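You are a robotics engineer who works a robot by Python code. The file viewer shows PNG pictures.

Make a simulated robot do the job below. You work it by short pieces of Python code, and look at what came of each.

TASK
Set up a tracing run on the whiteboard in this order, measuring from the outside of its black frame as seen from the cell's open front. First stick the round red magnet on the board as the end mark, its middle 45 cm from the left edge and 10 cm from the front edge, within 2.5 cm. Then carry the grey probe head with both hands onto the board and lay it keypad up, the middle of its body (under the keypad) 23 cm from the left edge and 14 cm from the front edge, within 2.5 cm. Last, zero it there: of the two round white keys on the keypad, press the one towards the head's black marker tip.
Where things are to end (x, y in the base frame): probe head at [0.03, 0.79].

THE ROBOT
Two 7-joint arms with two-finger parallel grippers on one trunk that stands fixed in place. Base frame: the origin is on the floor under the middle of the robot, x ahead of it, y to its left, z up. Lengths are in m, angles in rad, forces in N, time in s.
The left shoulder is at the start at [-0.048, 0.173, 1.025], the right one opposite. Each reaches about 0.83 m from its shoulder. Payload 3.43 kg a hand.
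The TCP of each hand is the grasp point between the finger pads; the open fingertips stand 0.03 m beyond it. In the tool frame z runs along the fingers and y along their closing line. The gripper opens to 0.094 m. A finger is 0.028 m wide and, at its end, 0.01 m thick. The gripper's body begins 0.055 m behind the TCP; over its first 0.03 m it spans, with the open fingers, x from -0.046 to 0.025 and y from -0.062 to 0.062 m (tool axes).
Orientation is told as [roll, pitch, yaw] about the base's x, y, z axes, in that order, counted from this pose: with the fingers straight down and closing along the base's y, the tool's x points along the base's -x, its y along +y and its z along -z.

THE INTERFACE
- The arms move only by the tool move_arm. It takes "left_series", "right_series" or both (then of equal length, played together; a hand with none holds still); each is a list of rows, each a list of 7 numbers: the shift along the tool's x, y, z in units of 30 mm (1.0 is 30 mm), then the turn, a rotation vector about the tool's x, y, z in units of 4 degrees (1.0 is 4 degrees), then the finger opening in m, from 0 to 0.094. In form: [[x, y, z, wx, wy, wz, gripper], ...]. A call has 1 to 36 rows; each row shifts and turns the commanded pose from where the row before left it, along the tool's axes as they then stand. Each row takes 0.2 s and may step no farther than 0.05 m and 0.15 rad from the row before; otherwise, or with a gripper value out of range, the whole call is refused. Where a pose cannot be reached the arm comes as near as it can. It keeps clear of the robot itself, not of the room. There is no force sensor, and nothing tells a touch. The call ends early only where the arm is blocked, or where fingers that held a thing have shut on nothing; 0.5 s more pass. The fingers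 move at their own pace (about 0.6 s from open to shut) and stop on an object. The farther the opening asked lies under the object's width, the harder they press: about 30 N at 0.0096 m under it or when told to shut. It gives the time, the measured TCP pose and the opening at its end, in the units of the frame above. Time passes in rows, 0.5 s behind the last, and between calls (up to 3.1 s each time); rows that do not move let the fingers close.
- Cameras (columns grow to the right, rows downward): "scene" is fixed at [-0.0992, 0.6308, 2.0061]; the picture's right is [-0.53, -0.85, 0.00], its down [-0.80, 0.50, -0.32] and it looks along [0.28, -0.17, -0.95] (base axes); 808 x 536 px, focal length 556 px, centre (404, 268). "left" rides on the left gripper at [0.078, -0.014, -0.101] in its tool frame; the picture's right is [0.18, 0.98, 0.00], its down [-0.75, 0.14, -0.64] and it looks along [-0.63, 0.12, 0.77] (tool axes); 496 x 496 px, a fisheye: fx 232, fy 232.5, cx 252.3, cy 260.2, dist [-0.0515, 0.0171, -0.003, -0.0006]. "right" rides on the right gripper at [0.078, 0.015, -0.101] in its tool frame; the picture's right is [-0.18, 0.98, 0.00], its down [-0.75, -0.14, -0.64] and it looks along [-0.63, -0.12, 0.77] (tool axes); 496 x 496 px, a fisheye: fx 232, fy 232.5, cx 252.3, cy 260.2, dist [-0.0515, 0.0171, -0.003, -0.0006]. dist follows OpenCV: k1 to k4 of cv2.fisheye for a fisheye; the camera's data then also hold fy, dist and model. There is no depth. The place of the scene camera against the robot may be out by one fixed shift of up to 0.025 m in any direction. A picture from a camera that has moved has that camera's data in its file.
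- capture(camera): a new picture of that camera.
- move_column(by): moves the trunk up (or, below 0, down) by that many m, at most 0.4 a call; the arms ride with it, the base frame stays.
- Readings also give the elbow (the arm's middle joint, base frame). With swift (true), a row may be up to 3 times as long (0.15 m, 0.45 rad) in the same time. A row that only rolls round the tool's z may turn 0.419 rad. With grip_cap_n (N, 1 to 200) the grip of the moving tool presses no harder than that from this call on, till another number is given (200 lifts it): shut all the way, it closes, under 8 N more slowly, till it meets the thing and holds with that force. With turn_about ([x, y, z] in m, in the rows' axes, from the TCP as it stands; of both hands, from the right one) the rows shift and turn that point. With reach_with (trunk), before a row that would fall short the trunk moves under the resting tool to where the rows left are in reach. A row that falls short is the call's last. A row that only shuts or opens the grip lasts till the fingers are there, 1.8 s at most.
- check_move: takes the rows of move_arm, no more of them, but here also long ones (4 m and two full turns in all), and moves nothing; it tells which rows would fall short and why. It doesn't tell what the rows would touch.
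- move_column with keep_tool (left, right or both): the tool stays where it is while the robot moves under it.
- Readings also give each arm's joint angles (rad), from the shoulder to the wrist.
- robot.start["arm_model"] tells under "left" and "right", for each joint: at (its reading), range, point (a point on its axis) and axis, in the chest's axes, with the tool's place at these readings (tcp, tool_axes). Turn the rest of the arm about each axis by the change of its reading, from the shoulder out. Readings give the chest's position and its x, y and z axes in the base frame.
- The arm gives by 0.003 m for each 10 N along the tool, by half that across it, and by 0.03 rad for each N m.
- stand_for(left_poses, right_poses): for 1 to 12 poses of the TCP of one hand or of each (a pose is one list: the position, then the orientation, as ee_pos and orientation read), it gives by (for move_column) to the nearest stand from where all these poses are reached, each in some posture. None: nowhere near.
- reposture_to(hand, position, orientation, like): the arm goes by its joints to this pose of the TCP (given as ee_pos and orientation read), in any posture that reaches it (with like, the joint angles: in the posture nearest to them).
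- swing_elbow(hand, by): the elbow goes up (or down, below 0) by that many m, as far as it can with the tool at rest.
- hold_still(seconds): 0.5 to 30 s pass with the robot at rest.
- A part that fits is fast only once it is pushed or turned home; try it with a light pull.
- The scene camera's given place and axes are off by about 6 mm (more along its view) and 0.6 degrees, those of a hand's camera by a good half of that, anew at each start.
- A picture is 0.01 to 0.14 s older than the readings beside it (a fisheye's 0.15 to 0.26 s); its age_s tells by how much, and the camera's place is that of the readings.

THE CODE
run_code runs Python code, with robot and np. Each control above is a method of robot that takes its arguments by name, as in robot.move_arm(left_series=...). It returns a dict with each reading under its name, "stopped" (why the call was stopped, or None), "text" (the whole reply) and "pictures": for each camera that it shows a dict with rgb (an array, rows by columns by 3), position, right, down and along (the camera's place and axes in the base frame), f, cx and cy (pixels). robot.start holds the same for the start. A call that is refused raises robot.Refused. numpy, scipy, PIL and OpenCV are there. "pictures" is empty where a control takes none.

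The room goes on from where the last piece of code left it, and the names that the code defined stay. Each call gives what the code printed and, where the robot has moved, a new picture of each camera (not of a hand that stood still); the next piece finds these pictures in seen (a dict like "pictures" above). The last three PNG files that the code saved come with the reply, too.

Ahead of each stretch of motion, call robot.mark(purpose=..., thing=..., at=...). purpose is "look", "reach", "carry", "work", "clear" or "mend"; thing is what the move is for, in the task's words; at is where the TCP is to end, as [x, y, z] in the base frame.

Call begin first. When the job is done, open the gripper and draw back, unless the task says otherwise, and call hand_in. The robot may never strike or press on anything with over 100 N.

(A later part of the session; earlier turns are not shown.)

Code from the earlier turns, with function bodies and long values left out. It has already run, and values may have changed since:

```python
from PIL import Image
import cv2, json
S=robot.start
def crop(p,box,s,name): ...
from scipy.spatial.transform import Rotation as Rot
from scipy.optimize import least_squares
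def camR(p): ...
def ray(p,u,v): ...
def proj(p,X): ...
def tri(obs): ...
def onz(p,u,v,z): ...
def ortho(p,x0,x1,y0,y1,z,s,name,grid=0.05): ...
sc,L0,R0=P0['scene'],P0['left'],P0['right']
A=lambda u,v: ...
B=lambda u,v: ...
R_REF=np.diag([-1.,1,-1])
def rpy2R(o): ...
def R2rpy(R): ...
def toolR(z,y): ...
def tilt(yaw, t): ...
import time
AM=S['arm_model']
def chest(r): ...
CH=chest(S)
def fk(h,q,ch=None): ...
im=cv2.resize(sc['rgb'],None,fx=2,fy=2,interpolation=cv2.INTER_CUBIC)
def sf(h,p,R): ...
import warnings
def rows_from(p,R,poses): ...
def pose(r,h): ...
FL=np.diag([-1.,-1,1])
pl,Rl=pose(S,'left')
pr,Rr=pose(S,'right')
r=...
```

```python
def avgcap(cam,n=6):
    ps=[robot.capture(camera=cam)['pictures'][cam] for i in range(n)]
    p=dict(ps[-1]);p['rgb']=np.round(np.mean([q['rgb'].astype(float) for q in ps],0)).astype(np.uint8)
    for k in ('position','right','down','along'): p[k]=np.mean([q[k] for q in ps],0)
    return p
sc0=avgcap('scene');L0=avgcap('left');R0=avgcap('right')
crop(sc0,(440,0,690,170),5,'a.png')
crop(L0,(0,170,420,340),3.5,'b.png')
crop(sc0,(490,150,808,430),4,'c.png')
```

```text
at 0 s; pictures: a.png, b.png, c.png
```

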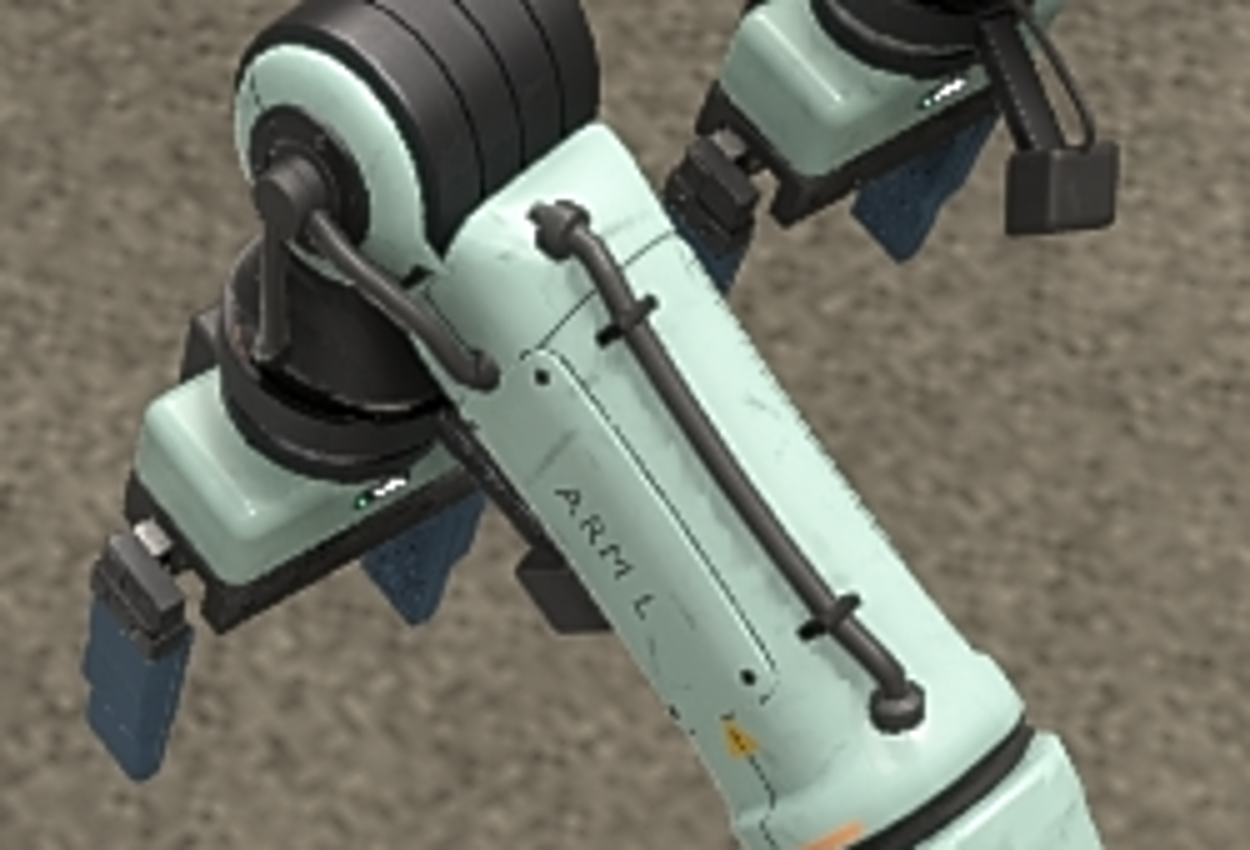

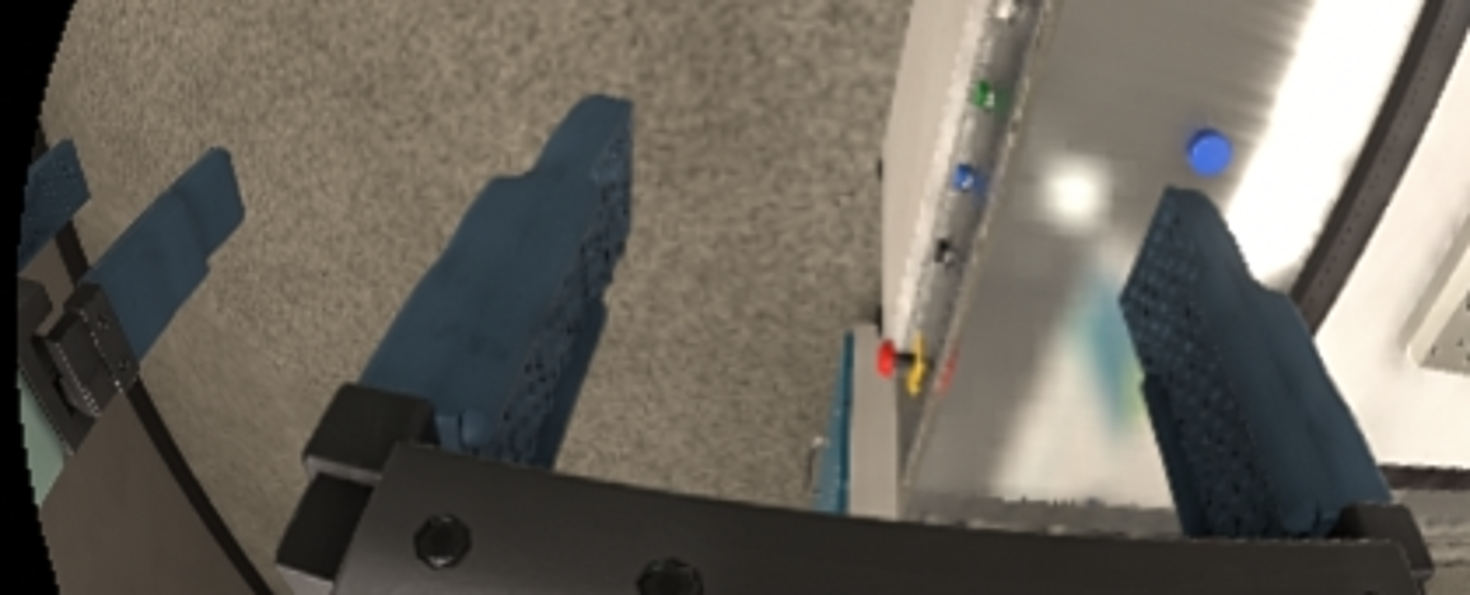

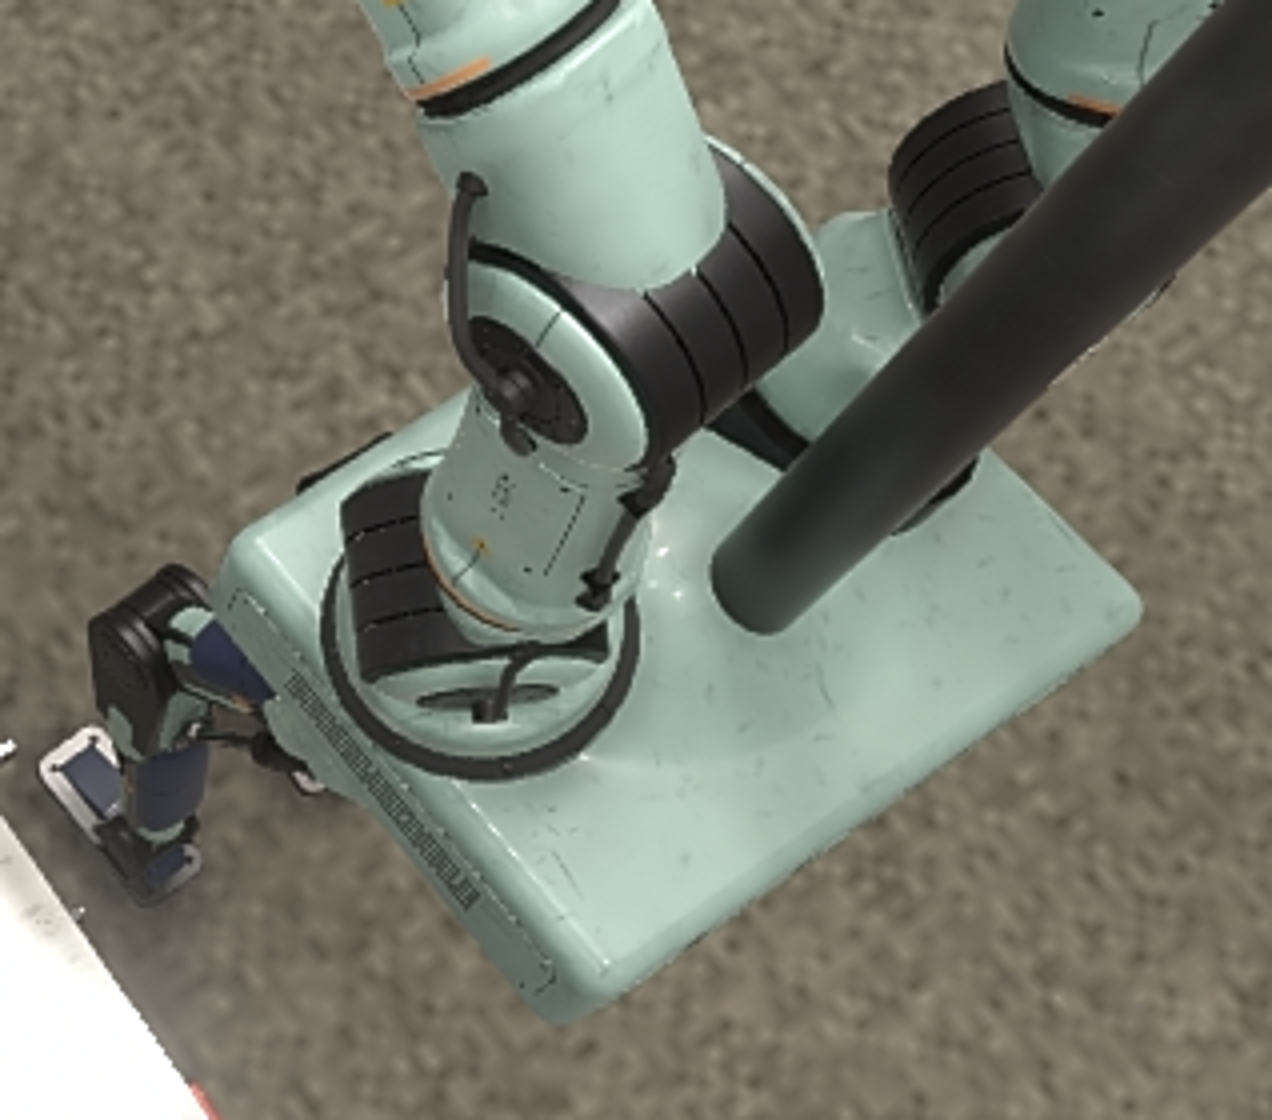

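```python
from scipy.interpolate import CubicSpline, PchipInterpolator
from scipy.spatial.transform import RotationSpline, Slerp
CMD={h:[*pose(S,h),0.094] for h in ('left','right')}
for h in CMD: CMD[h][1]=rpy2R([0,0,0])
LAST=S
def curve(start,wps,vs,va,knots=None):
    W=[start]+list(wps)
    P=np.array([w[0] for w in W],float);Rs=Rot.from_matrix([w[1] for w in W]);G=np.array([w[2] for w in W])
    if knots is None:
        seg=[max(np.linalg.norm(P[i+1]-P[i])/vs,(Rs[i].inv()*Rs[i+1]).magnitude()/va,1e-3) for i in range(len(W)-1)]
        s=np.r_[0,np.cumsum(seg)];s/=s[-1]
    else: s=np.array(knots,float)
    fp=PchipInterpolator(s,P);fr=Slerp(s,Rs)
    return lambda u:(fp(u),fr(np.clip(u,0,1)).as_matrix(),float(np.interp(u,s,G)))
def ease(n,a=0.25):
    t=(np.arange(n)+.5)/n;v=np.minimum(1,np.minimum(t,1-t)/a+0.15);return np.cumsum(v)/v.sum()
def plan(left=None,right=None,vs=0.04,va=0.13,n=None,start=None,knots=None):
    start=start or CMD
    C={h:curve(start[h],w,vs,va,knots) for h,w in (('left',left),('right',right)) if w}
    for m in ([n] if n else range(1,80)):
        out={h:[c(u) for u in ease(m)] for h,c in C.items()}
        rows={h:np.array(rows_from(start[h][0],start[h][1],out[h])) for h in out}
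        if all(np.linalg.norm(r[:,:3],axis=1).max()*0.03<=vs+1e-9 and np.radians(np.linalg.norm(r[:,3:6],axis=1).max()*4)<=va+1e-9 for r in rows.values()): break
    return out
def ser(pl): return {h+'_series':rows_from(CMD[h][0],CMD[h][1],pl[h]) for h in pl}
def check(pl):
    r=robot.check_move(**ser(pl));return r['text']
def report(r):
    for h in ('left','right'):
        p,R=pose(r,h)
        print(h,'pos',p,'err mm',(p-CMD[h][0])*1000,'rot err deg',np.degrees(Rot.from_matrix(R@CMD[h][1].T).as_rotvec()),'grip',r[h+'_gripper_width'],'\n   q',r[h+'_joint angles'],'elbow',r[h+'_elbow'])
    print('t',r['t'],'stopped',r['stopped'],'chest',r['chest position'],r['chest axes'],r['trunk travel left (down, up)'])
def run(pl,**kw):
    global LAST,CH
    r=robot.move_arm(**ser(pl),**kw);LAST=r;CH=chest(r)
    for h in pl: CMD[h]=[np.array(pl[h][-1][0],float),pl[h][-1][1],pl[h][-1][2]]
    report(r)
    extra=[k for k in r if k not in S]
    if extra: print({k:r[k] for k in extra})
    return r
pl=plan(left=[([0.21,0.46,1.11],tilt(90,12),0.06)],vs=0.045,va=0.145)
print(len(pl['left']),check(pl))
```

```text
14 every row is in reach
at 0 s; pictures: scene
```

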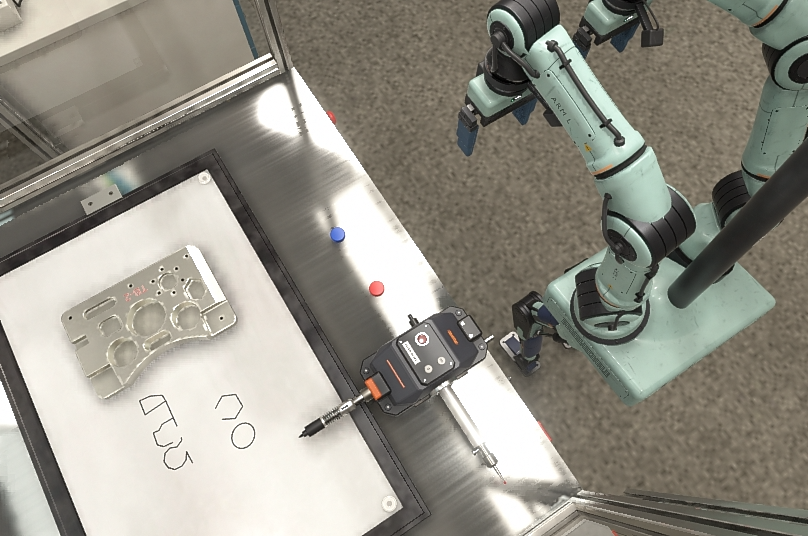

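```python
robot.mark(purpose='reach',thing='round red magnet',at=[0.21,0.505,0.95])
r=run(pl)
L1=avgcap('left');sc1=avgcap('scene');r1=r
crop(L1,(0,0,496,360),3,'a.png')
```

```text
left pos [0.2083 0.4592 1.11  ] err mm [-1.7 -0.8  0. ] rot err deg [ 0.1469  0.1679 -0.1243] grip 0.061 
   q [1.48, -0.354, 0.67, 1.744, -0.086, 1.187, 0.789] elbow [0.0121, 0.1996, 1.3447]
right pos [0.2972 0.0018 1.2283] err mm [-0.1 -0.1  0.1] rot err deg [0.     0.     0.0573] grip 0.0941 
   q [-0.869, 0.337, -0.059, 1.124, -0.321, 1.838, 0.73] elbow [0.0833, -0.173, 1.3227]
t 3.4 stopped None chest [-0.0769, -0.0002, 1.0287] [[0.9924, 0.0, -0.1231], [0.0, 1.0, 0.0001], [0.1231, -0.0001, 0.9924]] [-0.3, 0.036]
{"left joints allow a turn about the tool's z of": [4.014, -2.793]}
at 3 s; pictures: scene, left, a.png
```

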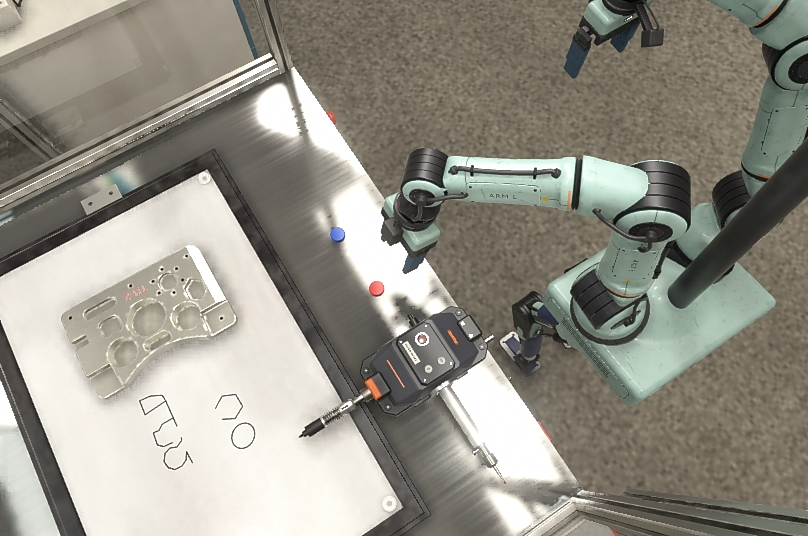

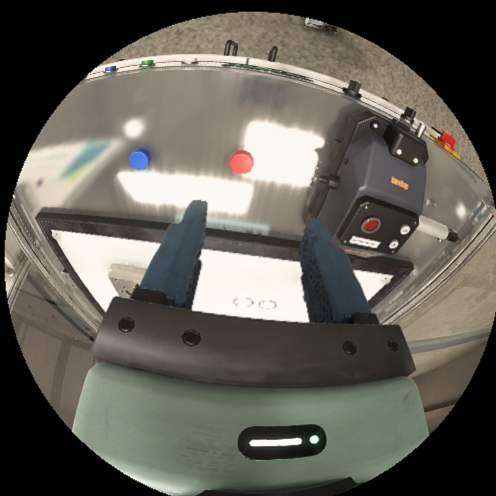

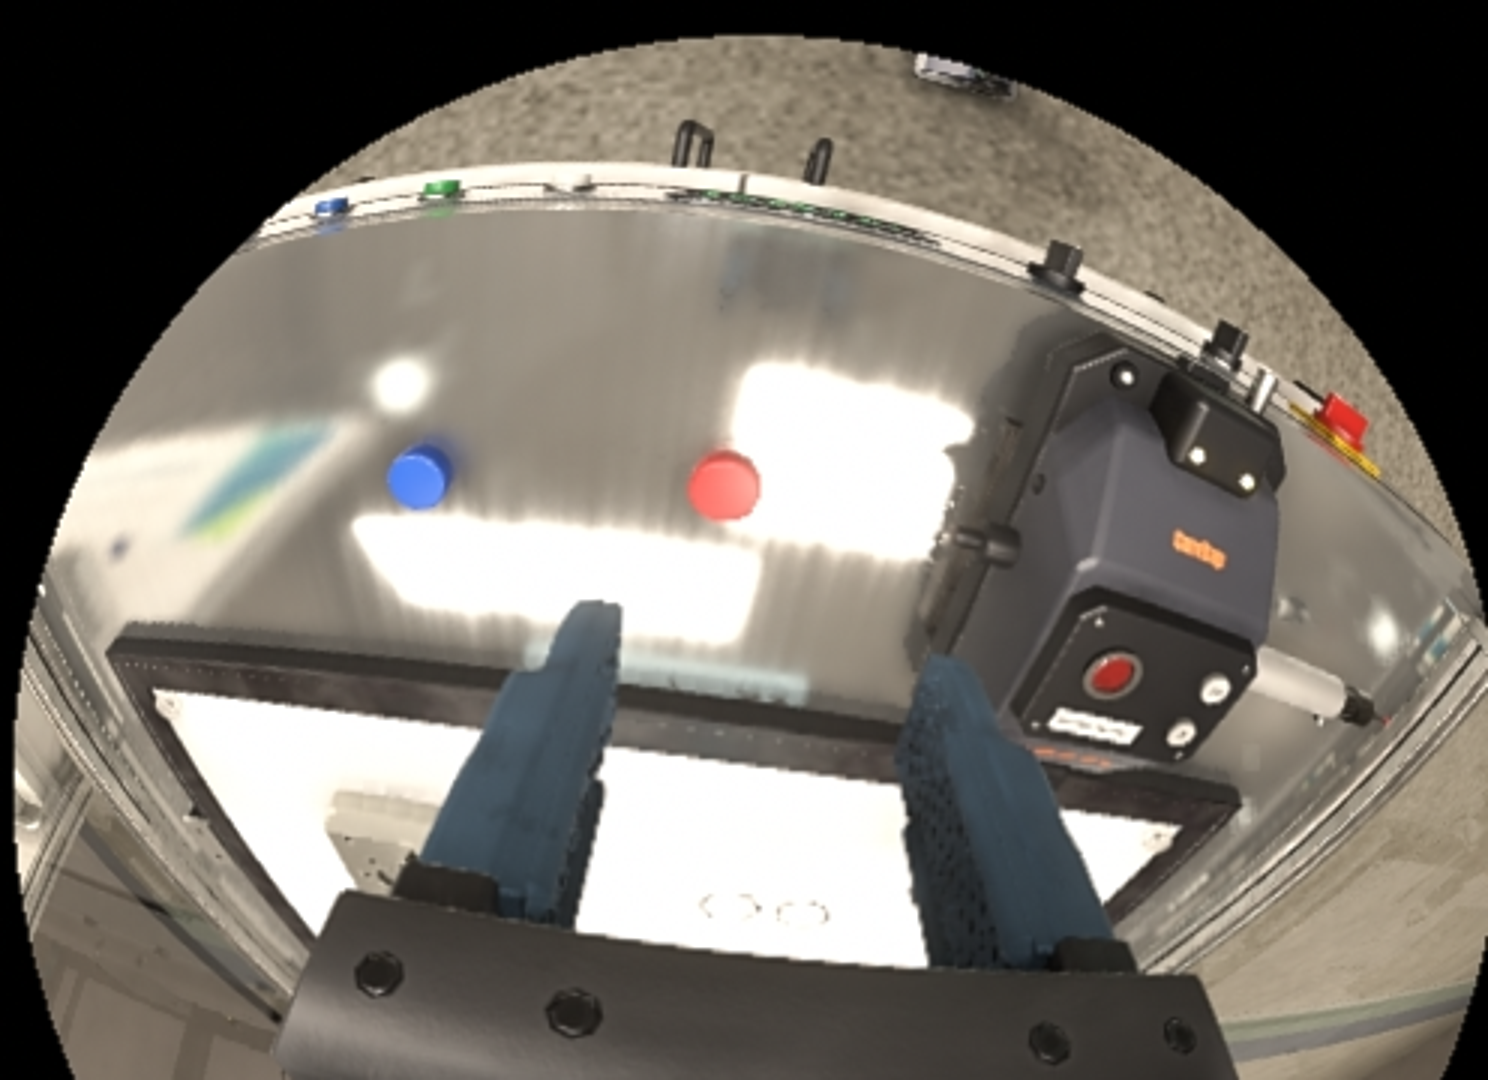

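```python
def zoom(p,box,s,name=None,gamma=1.0,step=10,pts=None):
    x0,y0,x1,y1=box
    im=p['rgb'][y0:y1,x0:x1]
    im=(255*(im/255.)**gamma).astype(np.uint8)
    im=cv2.resize(im,None,fx=s,fy=s,interpolation=cv2.INTER_CUBIC)
    for u in range((x0//step+1)*step,x1,step):
        c=int((u-x0+.5)*s);cv2.line(im,(c,0),(c,6),(255,255,0),1);cv2.putText(im,str(u),(c-12,18),0,0.4,(255,0,255),1)
    for v in range((y0//step+1)*step,y1,step):
        c=int((v-y0+.5)*s);cv2.line(im,(0,c),(6,c),(255,255,0),1);cv2.putText(im,str(v),(8,c+4),0,0.4,(255,0,255),1)
    if pts is not None:
        for poly in pts:
            uv=(proj(p,np.atleast_2d(poly))-[x0,y0]+.5)*s-.5
            if len(uv)==1: cv2.drawMarker(im,tuple(np.round(uv[0]).astype(int)),(0,255,0),cv2.MARKER_CROSS,9,1)
            else: cv2.polylines(im,[np.round(uv).astype(np.int32)],False,(0,255,0),1,cv2.LINE_AA)
    if name: Image.fromarray(im).save(name)
    return im
zoom(L1,(300,100,480,295),7,'a.png',0.6);
zoom(L0,(320,30,480,175),8,'b.png',0.6);
zoom(sc0,(350,275,510,425),8,'c.png',0.6);
```

```text
at 3 s; pictures: a.png, b.png, c.png
```

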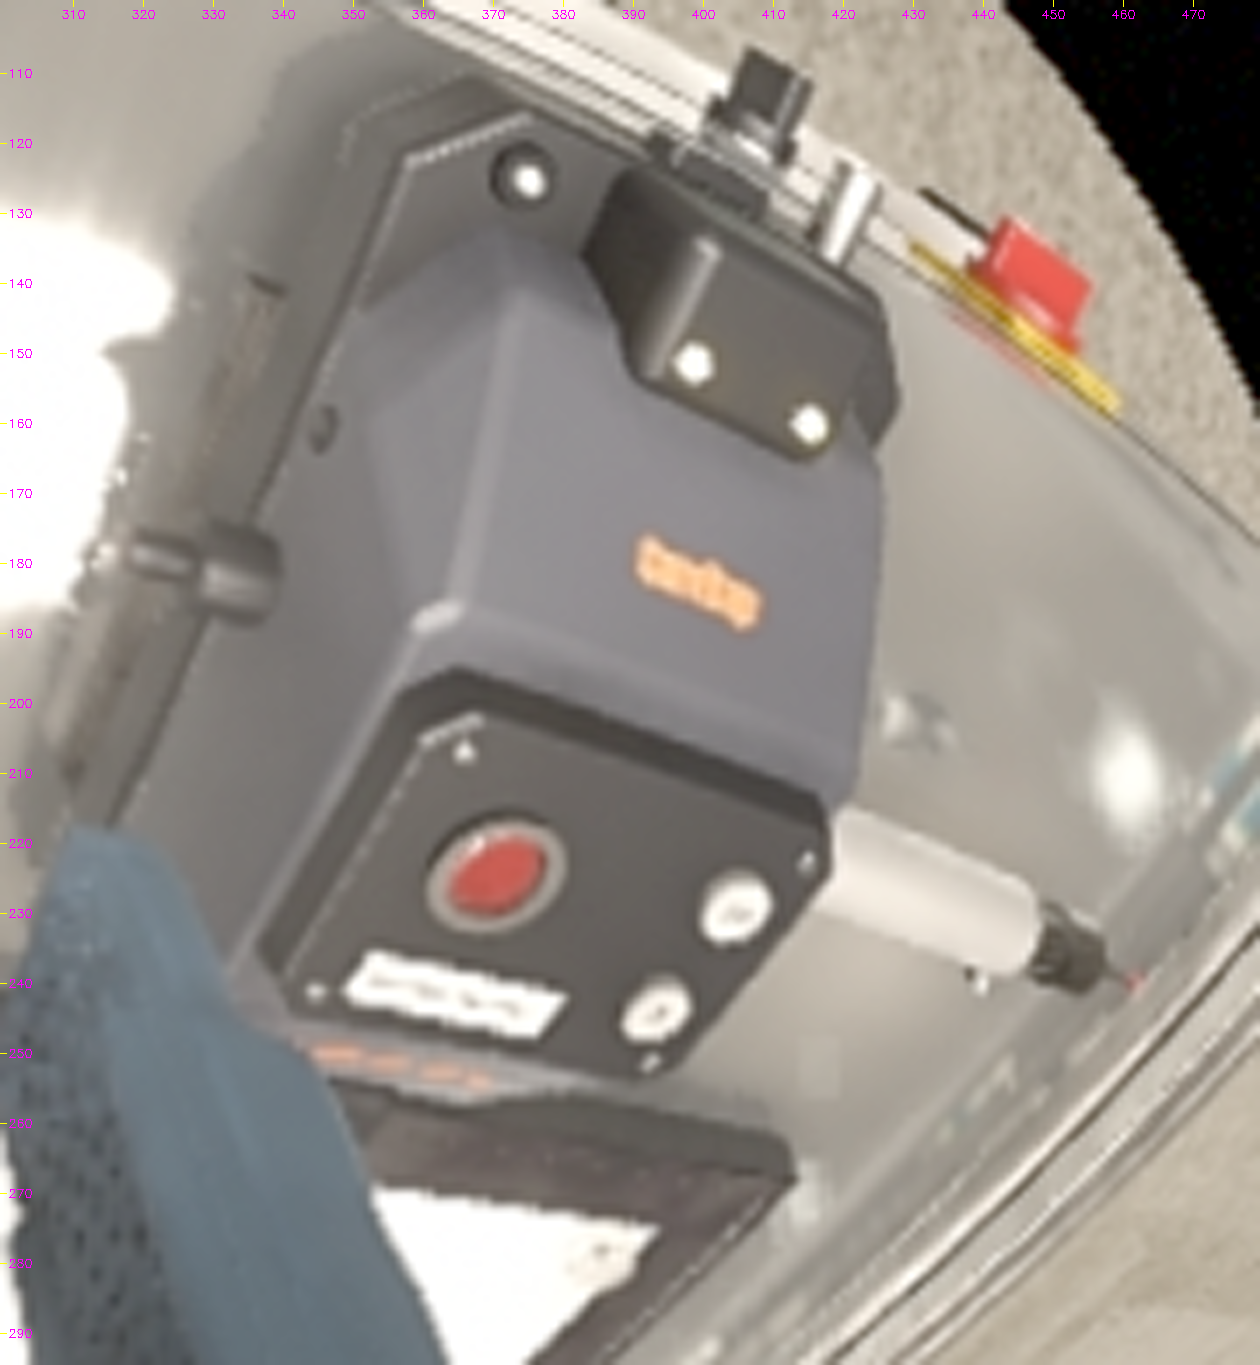

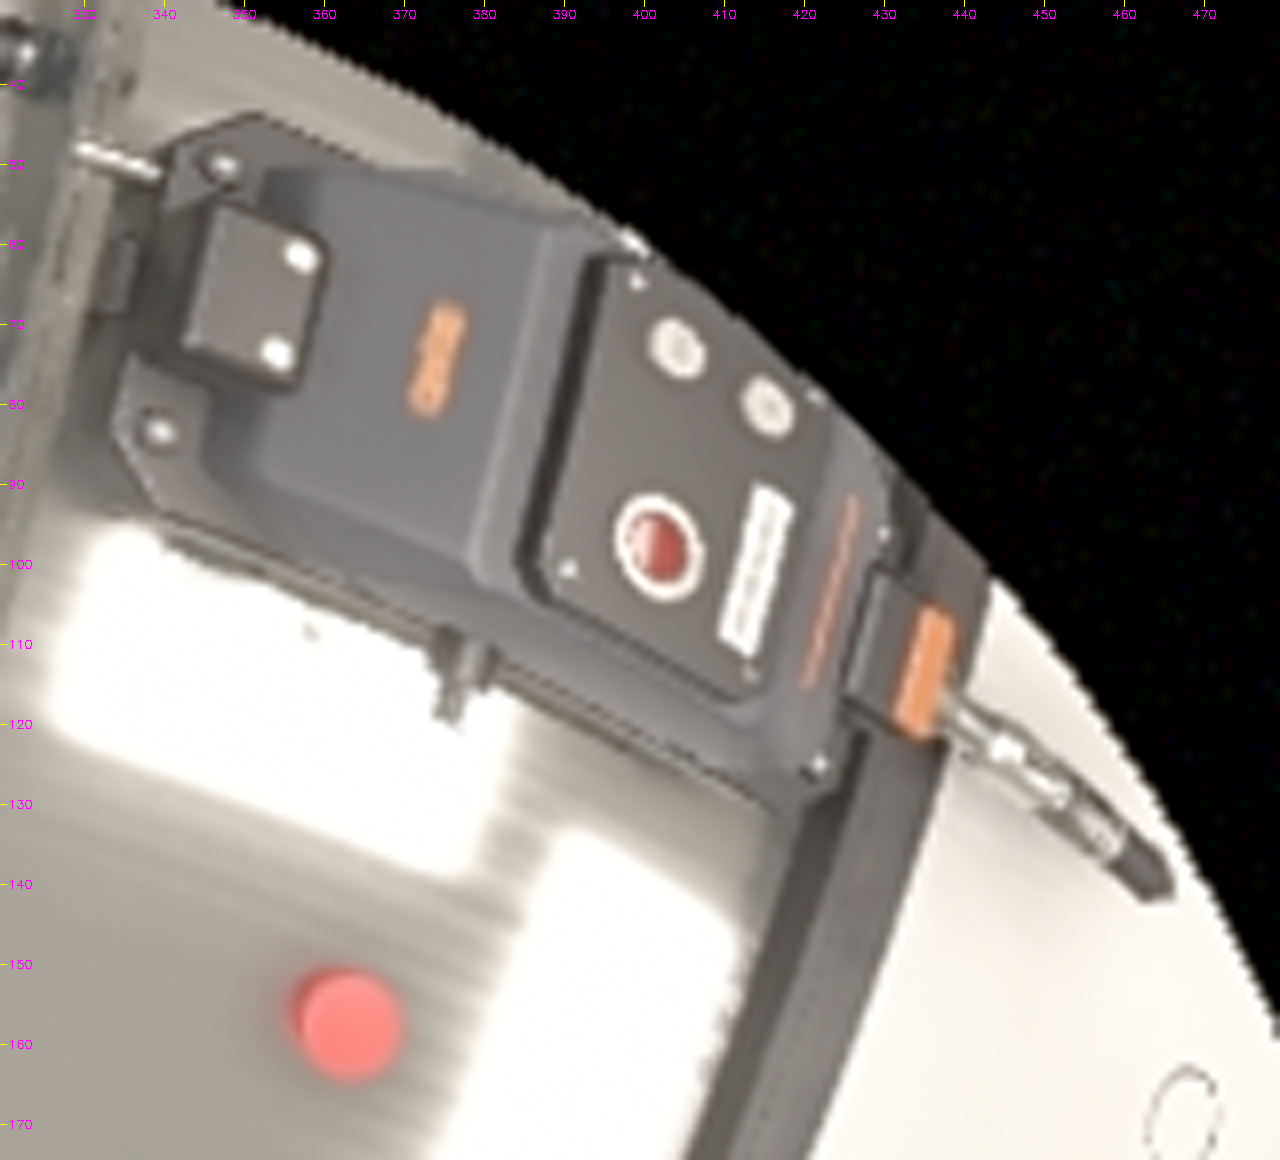

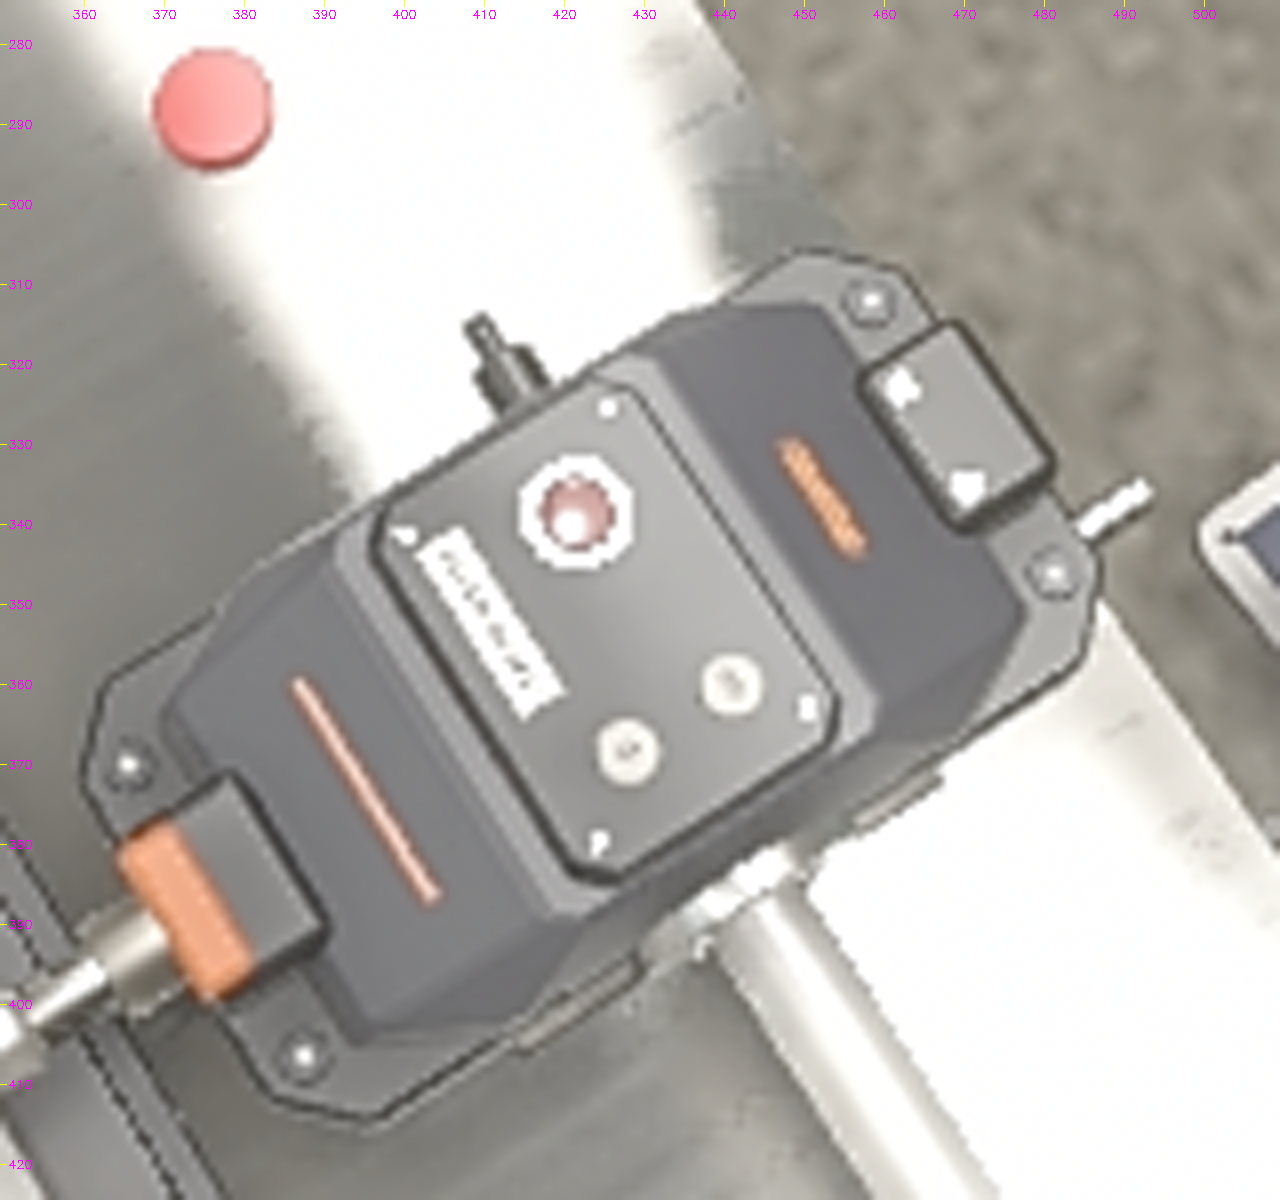

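```python
def tiles(lst,name,s=10,half=20,gamma=0.7,cols=3,pts=None):
    ims=[]
    for p,u,v in lst:
        x0=int(np.clip(u-half,0,p['rgb'].shape[1]-2*half));y0=int(np.clip(v-half,0,p['rgb'].shape[0]-2*half))
        ims.append(zoom(p,(x0,y0,x0+2*half,y0+2*half),s,None,gamma,5,pts))
    while len(ims)%cols: ims.append(np.zeros_like(ims[0]))
    Image.fromarray(np.vstack([np.hstack(ims[i:i+cols]) for i in range(0,len(ims),cols)])).save(name)
tiles([(L1,240,160),(L1,140,160),(L1,50,220),(L1,255,302),(L1,200,210),(L1,310,230),(L0,345,213),(L0,468,175),(L0,462,190)],'a.png')
tiles([(sc0,337,234),(sc0,208,165),(sc0,415,510),(sc0,243,435),(sc0,495,470),(sc0,310,430),(R0,458,165),(R0,470,250),(sc0,229,406)],'b.png')
tiles([(sc0,468,145),(sc0,522,112),(sc1,410,262),(sc1,575,65),(sc1,622,42),(L0,170,210),(L0,332,235),(R0,175,230),(R0,330,205)],'c.png')
```

```text
at 3 s; pictures: a.png, b.png, c.png
```

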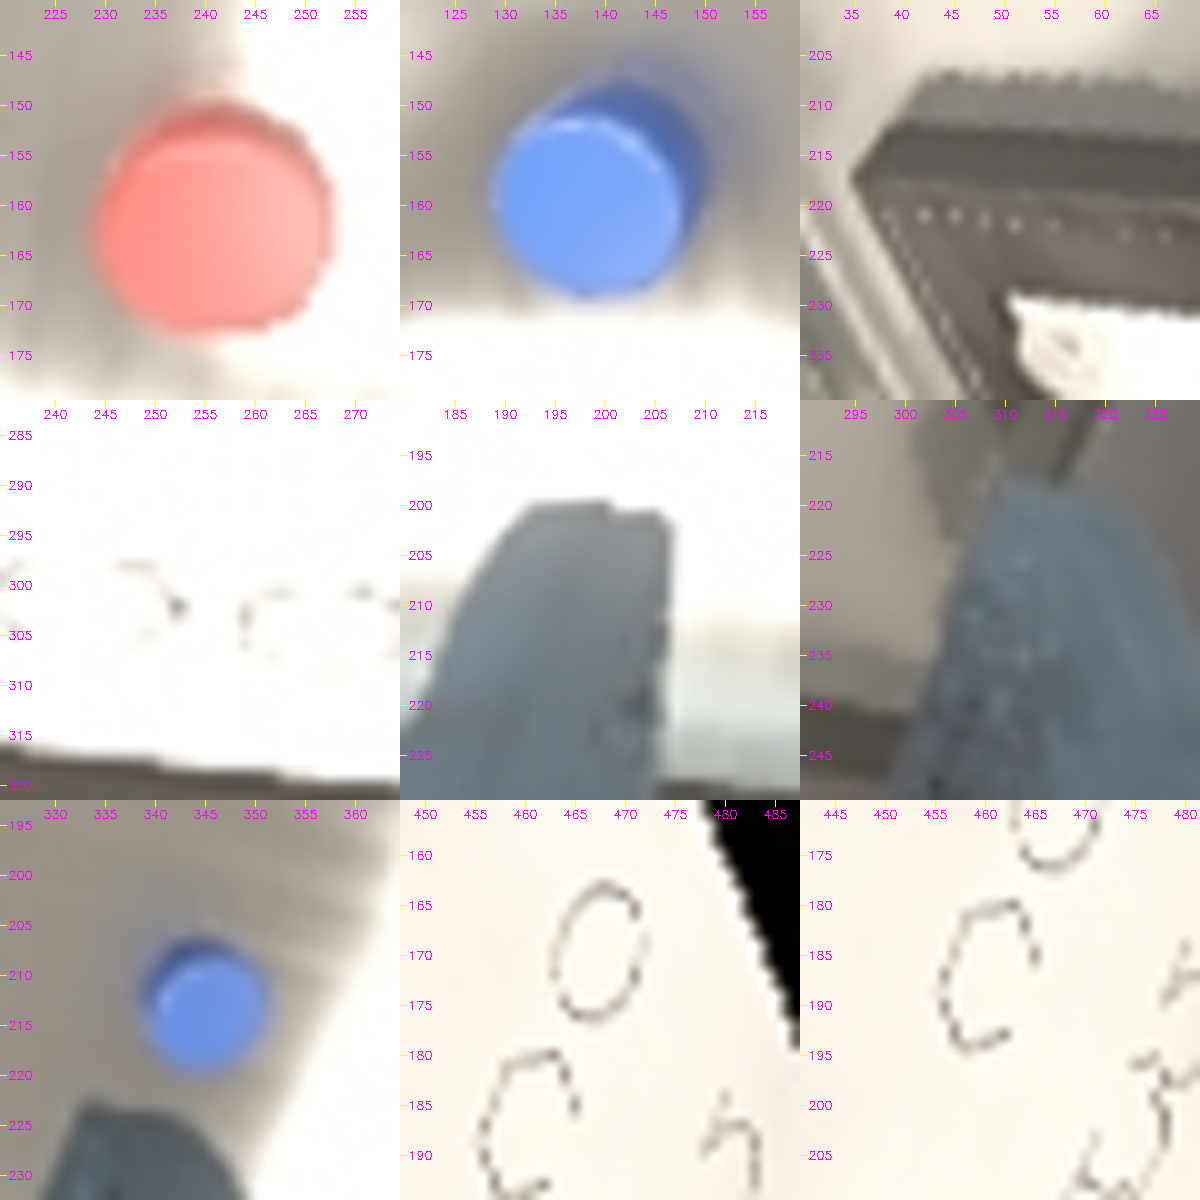

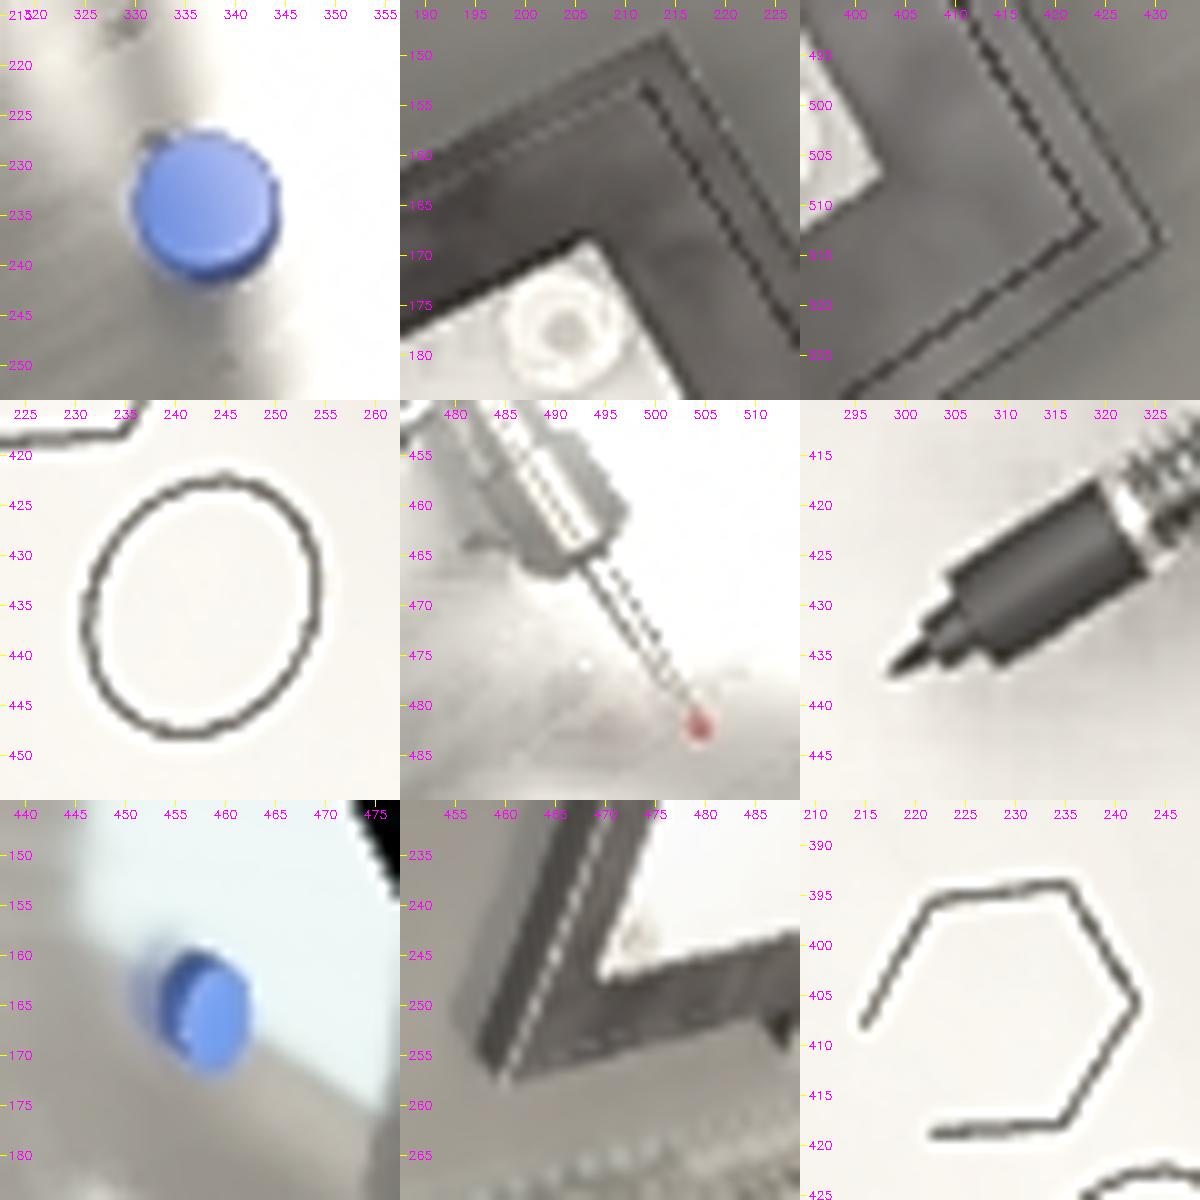

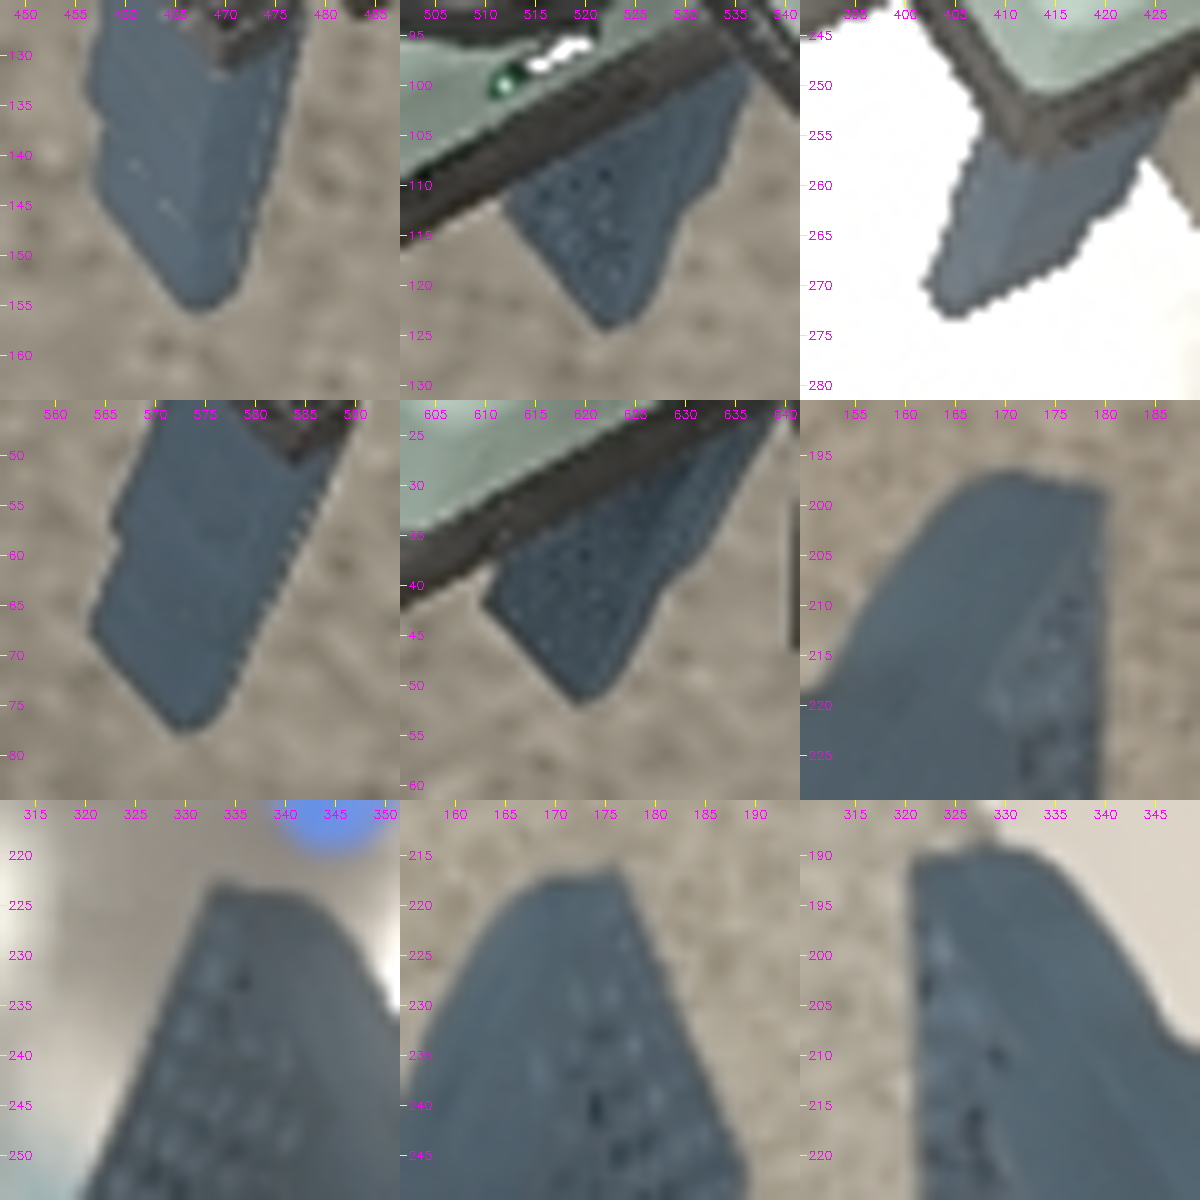

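```python
Z=lambda x0,y0,s:(lambda u,v:(x0+(u+.5)/s-.5,y0+(v+.5)/s-.5))
a1=Z(300,100,7);a0=Z(320,30,8);as_=Z(350,275,8)
VIEWS={'sc':(sc0,'scene'),'L0':(L0,'left'),'L1':(L1,'left'),'R0':(R0,'right')}
OBS={
'red':{'sc':as_(212,105),'L0':a0(352,1027),'L1':(240.5,162.7)},
'blue':{'sc':(336.8,233.5),'L0':(345.6,213.7),'L1':(138.2,160),'R0':(458.8,166)},
'k1':{'sc':as_(628,751),'L0':a0(768,407),'L1':a1(656,1014)},
'k2':{'sc':as_(731,685),'L0':a0(678,349),'L1':a1(735,911)},
'redbtn':{'sc':as_(576,513),'L0':a0(659,547),'L1':a1(497,877)},
'ks1':{'sc':as_(608,407),'L0':a0(568,568),'L1':a1(464,750)},
'ks2':{'sc':as_(808,708),'L0':a0(637,281),'L1':a1(808,860)},
'ks3':{'sc':as_(406,535),'L0':a0(751,673),'L1':a1(316,991)},
'ks4':{'sc':as_(599,841),'L0':a0(815,396),'L1':a1(651,1062)},
's1':{'sc':as_(901,388),'L0':a0(276,353),'L1':a1(694,363)},
's2':{'sc':as_(968,488),'L0':a0(300,256),'L1':a1(810,425)},
'f1':{'sc':as_(870,302),'L0':a0(159,430),'L1':a1(526,178)},
'f2':{'sc':as_(1053,574),'L0':a0(222,165)},
'f3':{'sc':as_(128,767),'L0':a0(819,765)},
'f4':{'sc':as_(303,1058),'L0':a0(884,532)},
'logo':{'sc':as_(823,498),'L0':a0(437,359),'L1':a1(698,583)},
'gland':{'sc':as_(475,318),'L0':a0(446,716),'L1':a1(132,550)},
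'ball':{'sc':(504.4,482.2),'L1':a1(1135,982)},
'orange':{'sc':as_(186,911),'L0':a0(925,673)},
'circle':{'sc':(242.7,435.3),'L0':(467.4,169.7)},
'hex':{'sc':(228.5,406.6),'L0':(460.6,187)},
'FR':{'sc':(213.7,148.3),'L1':(34.8,217.3),'R0':(459.6,258)},
'FL':{'sc':(430.7,513.8),'L1':a1(797,1178)},
'wFR':{'sc':(206.6,168.3),'L1':(50.5,229),'R0':(469.3,247.5)},
'wFL':{'sc':(402.8,507),'L1':a1(660,1226)},
'mFR':{'sc':(203.9,177.8),'L1':(56.7,234)},
'pin':{'sc':as_(1148,488),'L0':a0(77,149),'L1':a1(862,170)},
}
def tp(r,h,v):
    p,R=pose(r,h);return p+R@np.array(v)
KNOWN=[('L0',tp(S,'left',[.014,-.047,.03]),(180.3,198.6)),('L0',tp(S,'left',[.014,.047,.03]),(332.8,222.3)),('L0',tp(S,'left',[-.014,.047,.03]),(319.6,254.8)),
('L1',tp(r1,'left',[.014,-.0305,.03]),(206.5,201.3)),('L1',tp(r1,'left',[.014,.0305,.03]),(309.3,217.6)),
('R0',tp(S,'right',[.014,-.047,.03]),(176.3,215.8)),('R0',tp(S,'right',[.014,.047,.03]),(320.5,190)),('R0',tp(S,'right',[-.014,-.047,.03]),(189.3,247.5)),
('sc',tp(S,'left',[-.014,-.047,.03]),(511.5,112)),('sc',tp(S,'left',[.014,-.047,.03]),(521.5,124.5)),
('sc',tp(r1,'right',[-.014,-.047,.03]),(609.7,42)),('sc',tp(r1,'right',[.014,-.047,.03]),(619.3,52.2)),('sc',tp(r1,'left',[-.014,.0305,.03]),(401.7,270))]
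def corr(p,c):
    R=camR(p);q=dict(p);q['position']=p['position']+R@c[:3];R2=R@Rot.from_rotvec(c[3:6]).as_matrix()
    q['right'],q['down'],q['along']=R2.T;return q
def bundle(verbose=True):
    global CAL,PT,CV
    names=list(OBS);cams=['scene','left','right'];vn=list(VIEWS)
    X0=[tri([(VIEWS[v][0],*uv) for v,uv in OBS[n].items()])[0] for n in names]
    sig=np.r_[[.015]*3,[.008]*3,[.003]*3,[.005]*3,[.003]*3,[.005]*3,np.tile([.0005]*3+[.0012]*3,len(vn))]
    k=len(sig)
    def un(x):
        cal={c:x[6*i:6*i+6] for i,c in enumerate(cams)}
        cv={v:corr(VIEWS[v][0],cal[VIEWS[v][1]]+(0 if v=='sc' else x[18+6*i:24+6*i])) for i,v in enumerate(vn)}
        return cal,cv,dict(zip(names,x[k:].reshape(-1,3)))
    def res(x):
        cal,cv,pt=un(x);e=[x[:k]/sig]
        for n in names:
            for v,uv in OBS[n].items(): e.append((proj(cv[v],pt[n])-uv)/0.4)
        for v,X,uv in KNOWN: e.append((proj(cv[v],X)-uv)/1.0)
        return np.concatenate(e)
    s=least_squares(res,np.r_[np.zeros(k),np.ravel(X0)],loss='soft_l1',x_scale=0.005)
    CAL,CV,PT=un(s.x)
    print(CAL,s.cost)
    if verbose:
        for n in names: print(n,PT[n],{v:np.round(proj(CV[v],PT[n])-uv,1).tolist() for v,uv in OBS[n].items()})
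        print([(v,np.round(proj(CV[v],X)-uv,1).tolist()) for v,X,uv in KNOWN])
bundle()
```

```text
{'scene': array([-0.0139,  0.0006,  0.0018,  0.0018,  0.0013,  0.004 ]), 'left': array([-0.0007, -0.0032,  0.0092,  0.0029, -0.0053,  0.0072]), 'right': array([ 0.0014,  0.0006,  0.0044, -0.0034, -0.0015,  0.0099])} 27.00407133831922
red [0.2236 0.5131 0.9079] {'sc': [-0.2, -0.1], 'L0': [-0.2, 0.1], 'L1': [0.2, 0.1]}
blue [0.3708 0.5213 0.9082] {'sc': [0.1, 0.1], 'L0': [0.1, 0.5], 'L1': [0.3, -0.2], 'R0': [0.1, 0.5]}
k1 [0.0168 0.5234 1.0021] {'sc': [0.0, -0.0], 'L0': [0.1, -0.1], 'L1': [-0.0, -0.0]}
k2 [0.0169 0.4955 1.0019] {'sc': [0.1, -0.0], 'L0': [0.1, -0.1], 'L1': [-0.1, 0.0]}
redbtn [0.0687 0.5036 1.0007] {'sc': [0.1, -0.0], 'L0': [0.1, -0.1], 'L1': [-0.1, 0.0]}
ks1 [0.0859 0.4835 0.9976] {'sc': [0.2, 0.1], 'L0': [-0.0, 0.2], 'L1': [-0.0, 0.0]}
ks2 [0.0039 0.4831 0.9976] {'sc': [0.0, -0.1], 'L0': [-0.3, -0.3], 'L1': [-0.2, 0.2]}
ks3 [0.0858 0.5395 0.998 ] {'sc': [-0.2, 0.0], 'L0': [-0.4, 0.1], 'L1': [0.2, 0.1]}
ks4 [0.0039 0.5394 0.998 ] {'sc': [0.0, 0.0], 'L0': [0.1, 0.0], 'L1': [0.0, -0.1]}
s1 [0.0588 0.4166 0.9652] {'sc': [0.0, -0.1], 'L0': [0.1, -0.2], 'L1': [-0.1, -0.0]}
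s2 [0.0304 0.4168 0.9651] {'sc': [-0.1, -0.1], 'L0': [0.1, -0.4], 'L1': [-0.1, -0.0]}
f1 [0.0847 0.4045 0.9361] {'sc': [0.2, 0.1], 'L0': [0.3, 0.1], 'L1': [-0.0, -0.1]}
f2 [0.0049 0.4047 0.9352] {'sc': [0.1, 0.0], 'L0': [0.0, 0.2]}
f3 [0.0845 0.6191 0.9369] {'sc': [-0.2, -0.1], 'L0': [0.0, -0.3]}
f4 [0.0042 0.619  0.9383] {'sc': [-0.0, -0.0], 'L0': [0.0, -0.1]}
logo [0.045  0.4496 0.9769] {'sc': [-0.1, -0.1], 'L0': [0.0, -0.1], 'L1': [-0.0, -0.0]}
gland [0.1306 0.4914 0.9482] {'sc': [0.1, 0.1], 'L0': [0.2, 0.8], 'L1': [0.1, -0.2]}
ball [-0.2185  0.511   0.9464] {'sc': [0.2, -0.0], 'L1': [-0.2, 0.1]}
orange [0.0445 0.6252 0.9638] {'sc': [-0.1, -0.1], 'L0': [0.0, -0.2]}
circle [0.1068 0.8767 0.9117] {'sc': [0.0, 0.0], 'L0': [-0.0, 0.1]}
hex [0.1683 0.8757 0.913 ] {'sc': [0.0, 0.0], 'L0': [-0.0, 0.1]}
FR [0.6938 0.6527 0.9162] {'sc': [-0.0, -0.2], 'L1': [0.1, -0.1], 'R0': [0.1, -0.2]}
FL [-0.1947  0.6507  0.9163] {'sc': [-0.1, -0.0], 'L1': [0.1, -0.0]}
wFR [0.6545 0.6889 0.9162] {'sc': [0.0, 0.6], 'L1': [-0.8, 0.1], 'R0': [-0.3, 0.0]}
wFL [-0.1584  0.6876  0.9141] {'sc': [-0.3, -0.0], 'L1': [0.6, -0.1]}
mFR [0.6373 0.7037 0.9159] {'sc': [-0.0, 0.2], 'L1': [-0.3, -0.0]}
pin [0.012  0.3714 0.9246] {'sc': [-0.6, -0.0], 'L0': [-0.5, -0.2], 'L1': [0.0, 0.1]}
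[('L0', [0.4, -0.5]), ('L0', [-0.5, -0.1]), ('L0', [-1.5, 1.5]), ('L1', [1.8, -0.1]), ('L1', [-0.5, 0.1]), ('R0', [-0.1, -0.3]), ('R0', [-0.5, -0.6]), ('R0', [0.7, 0.8]), ('sc', [0.0, 0.3]), ('sc', [0.5, 0.8]), ('sc', [0.5, -0.7]), ('sc', [0.9, -0.1]), ('sc', [-0.5, -0.5])]
at 3 s; pictures: none, as the robot has not moved
```

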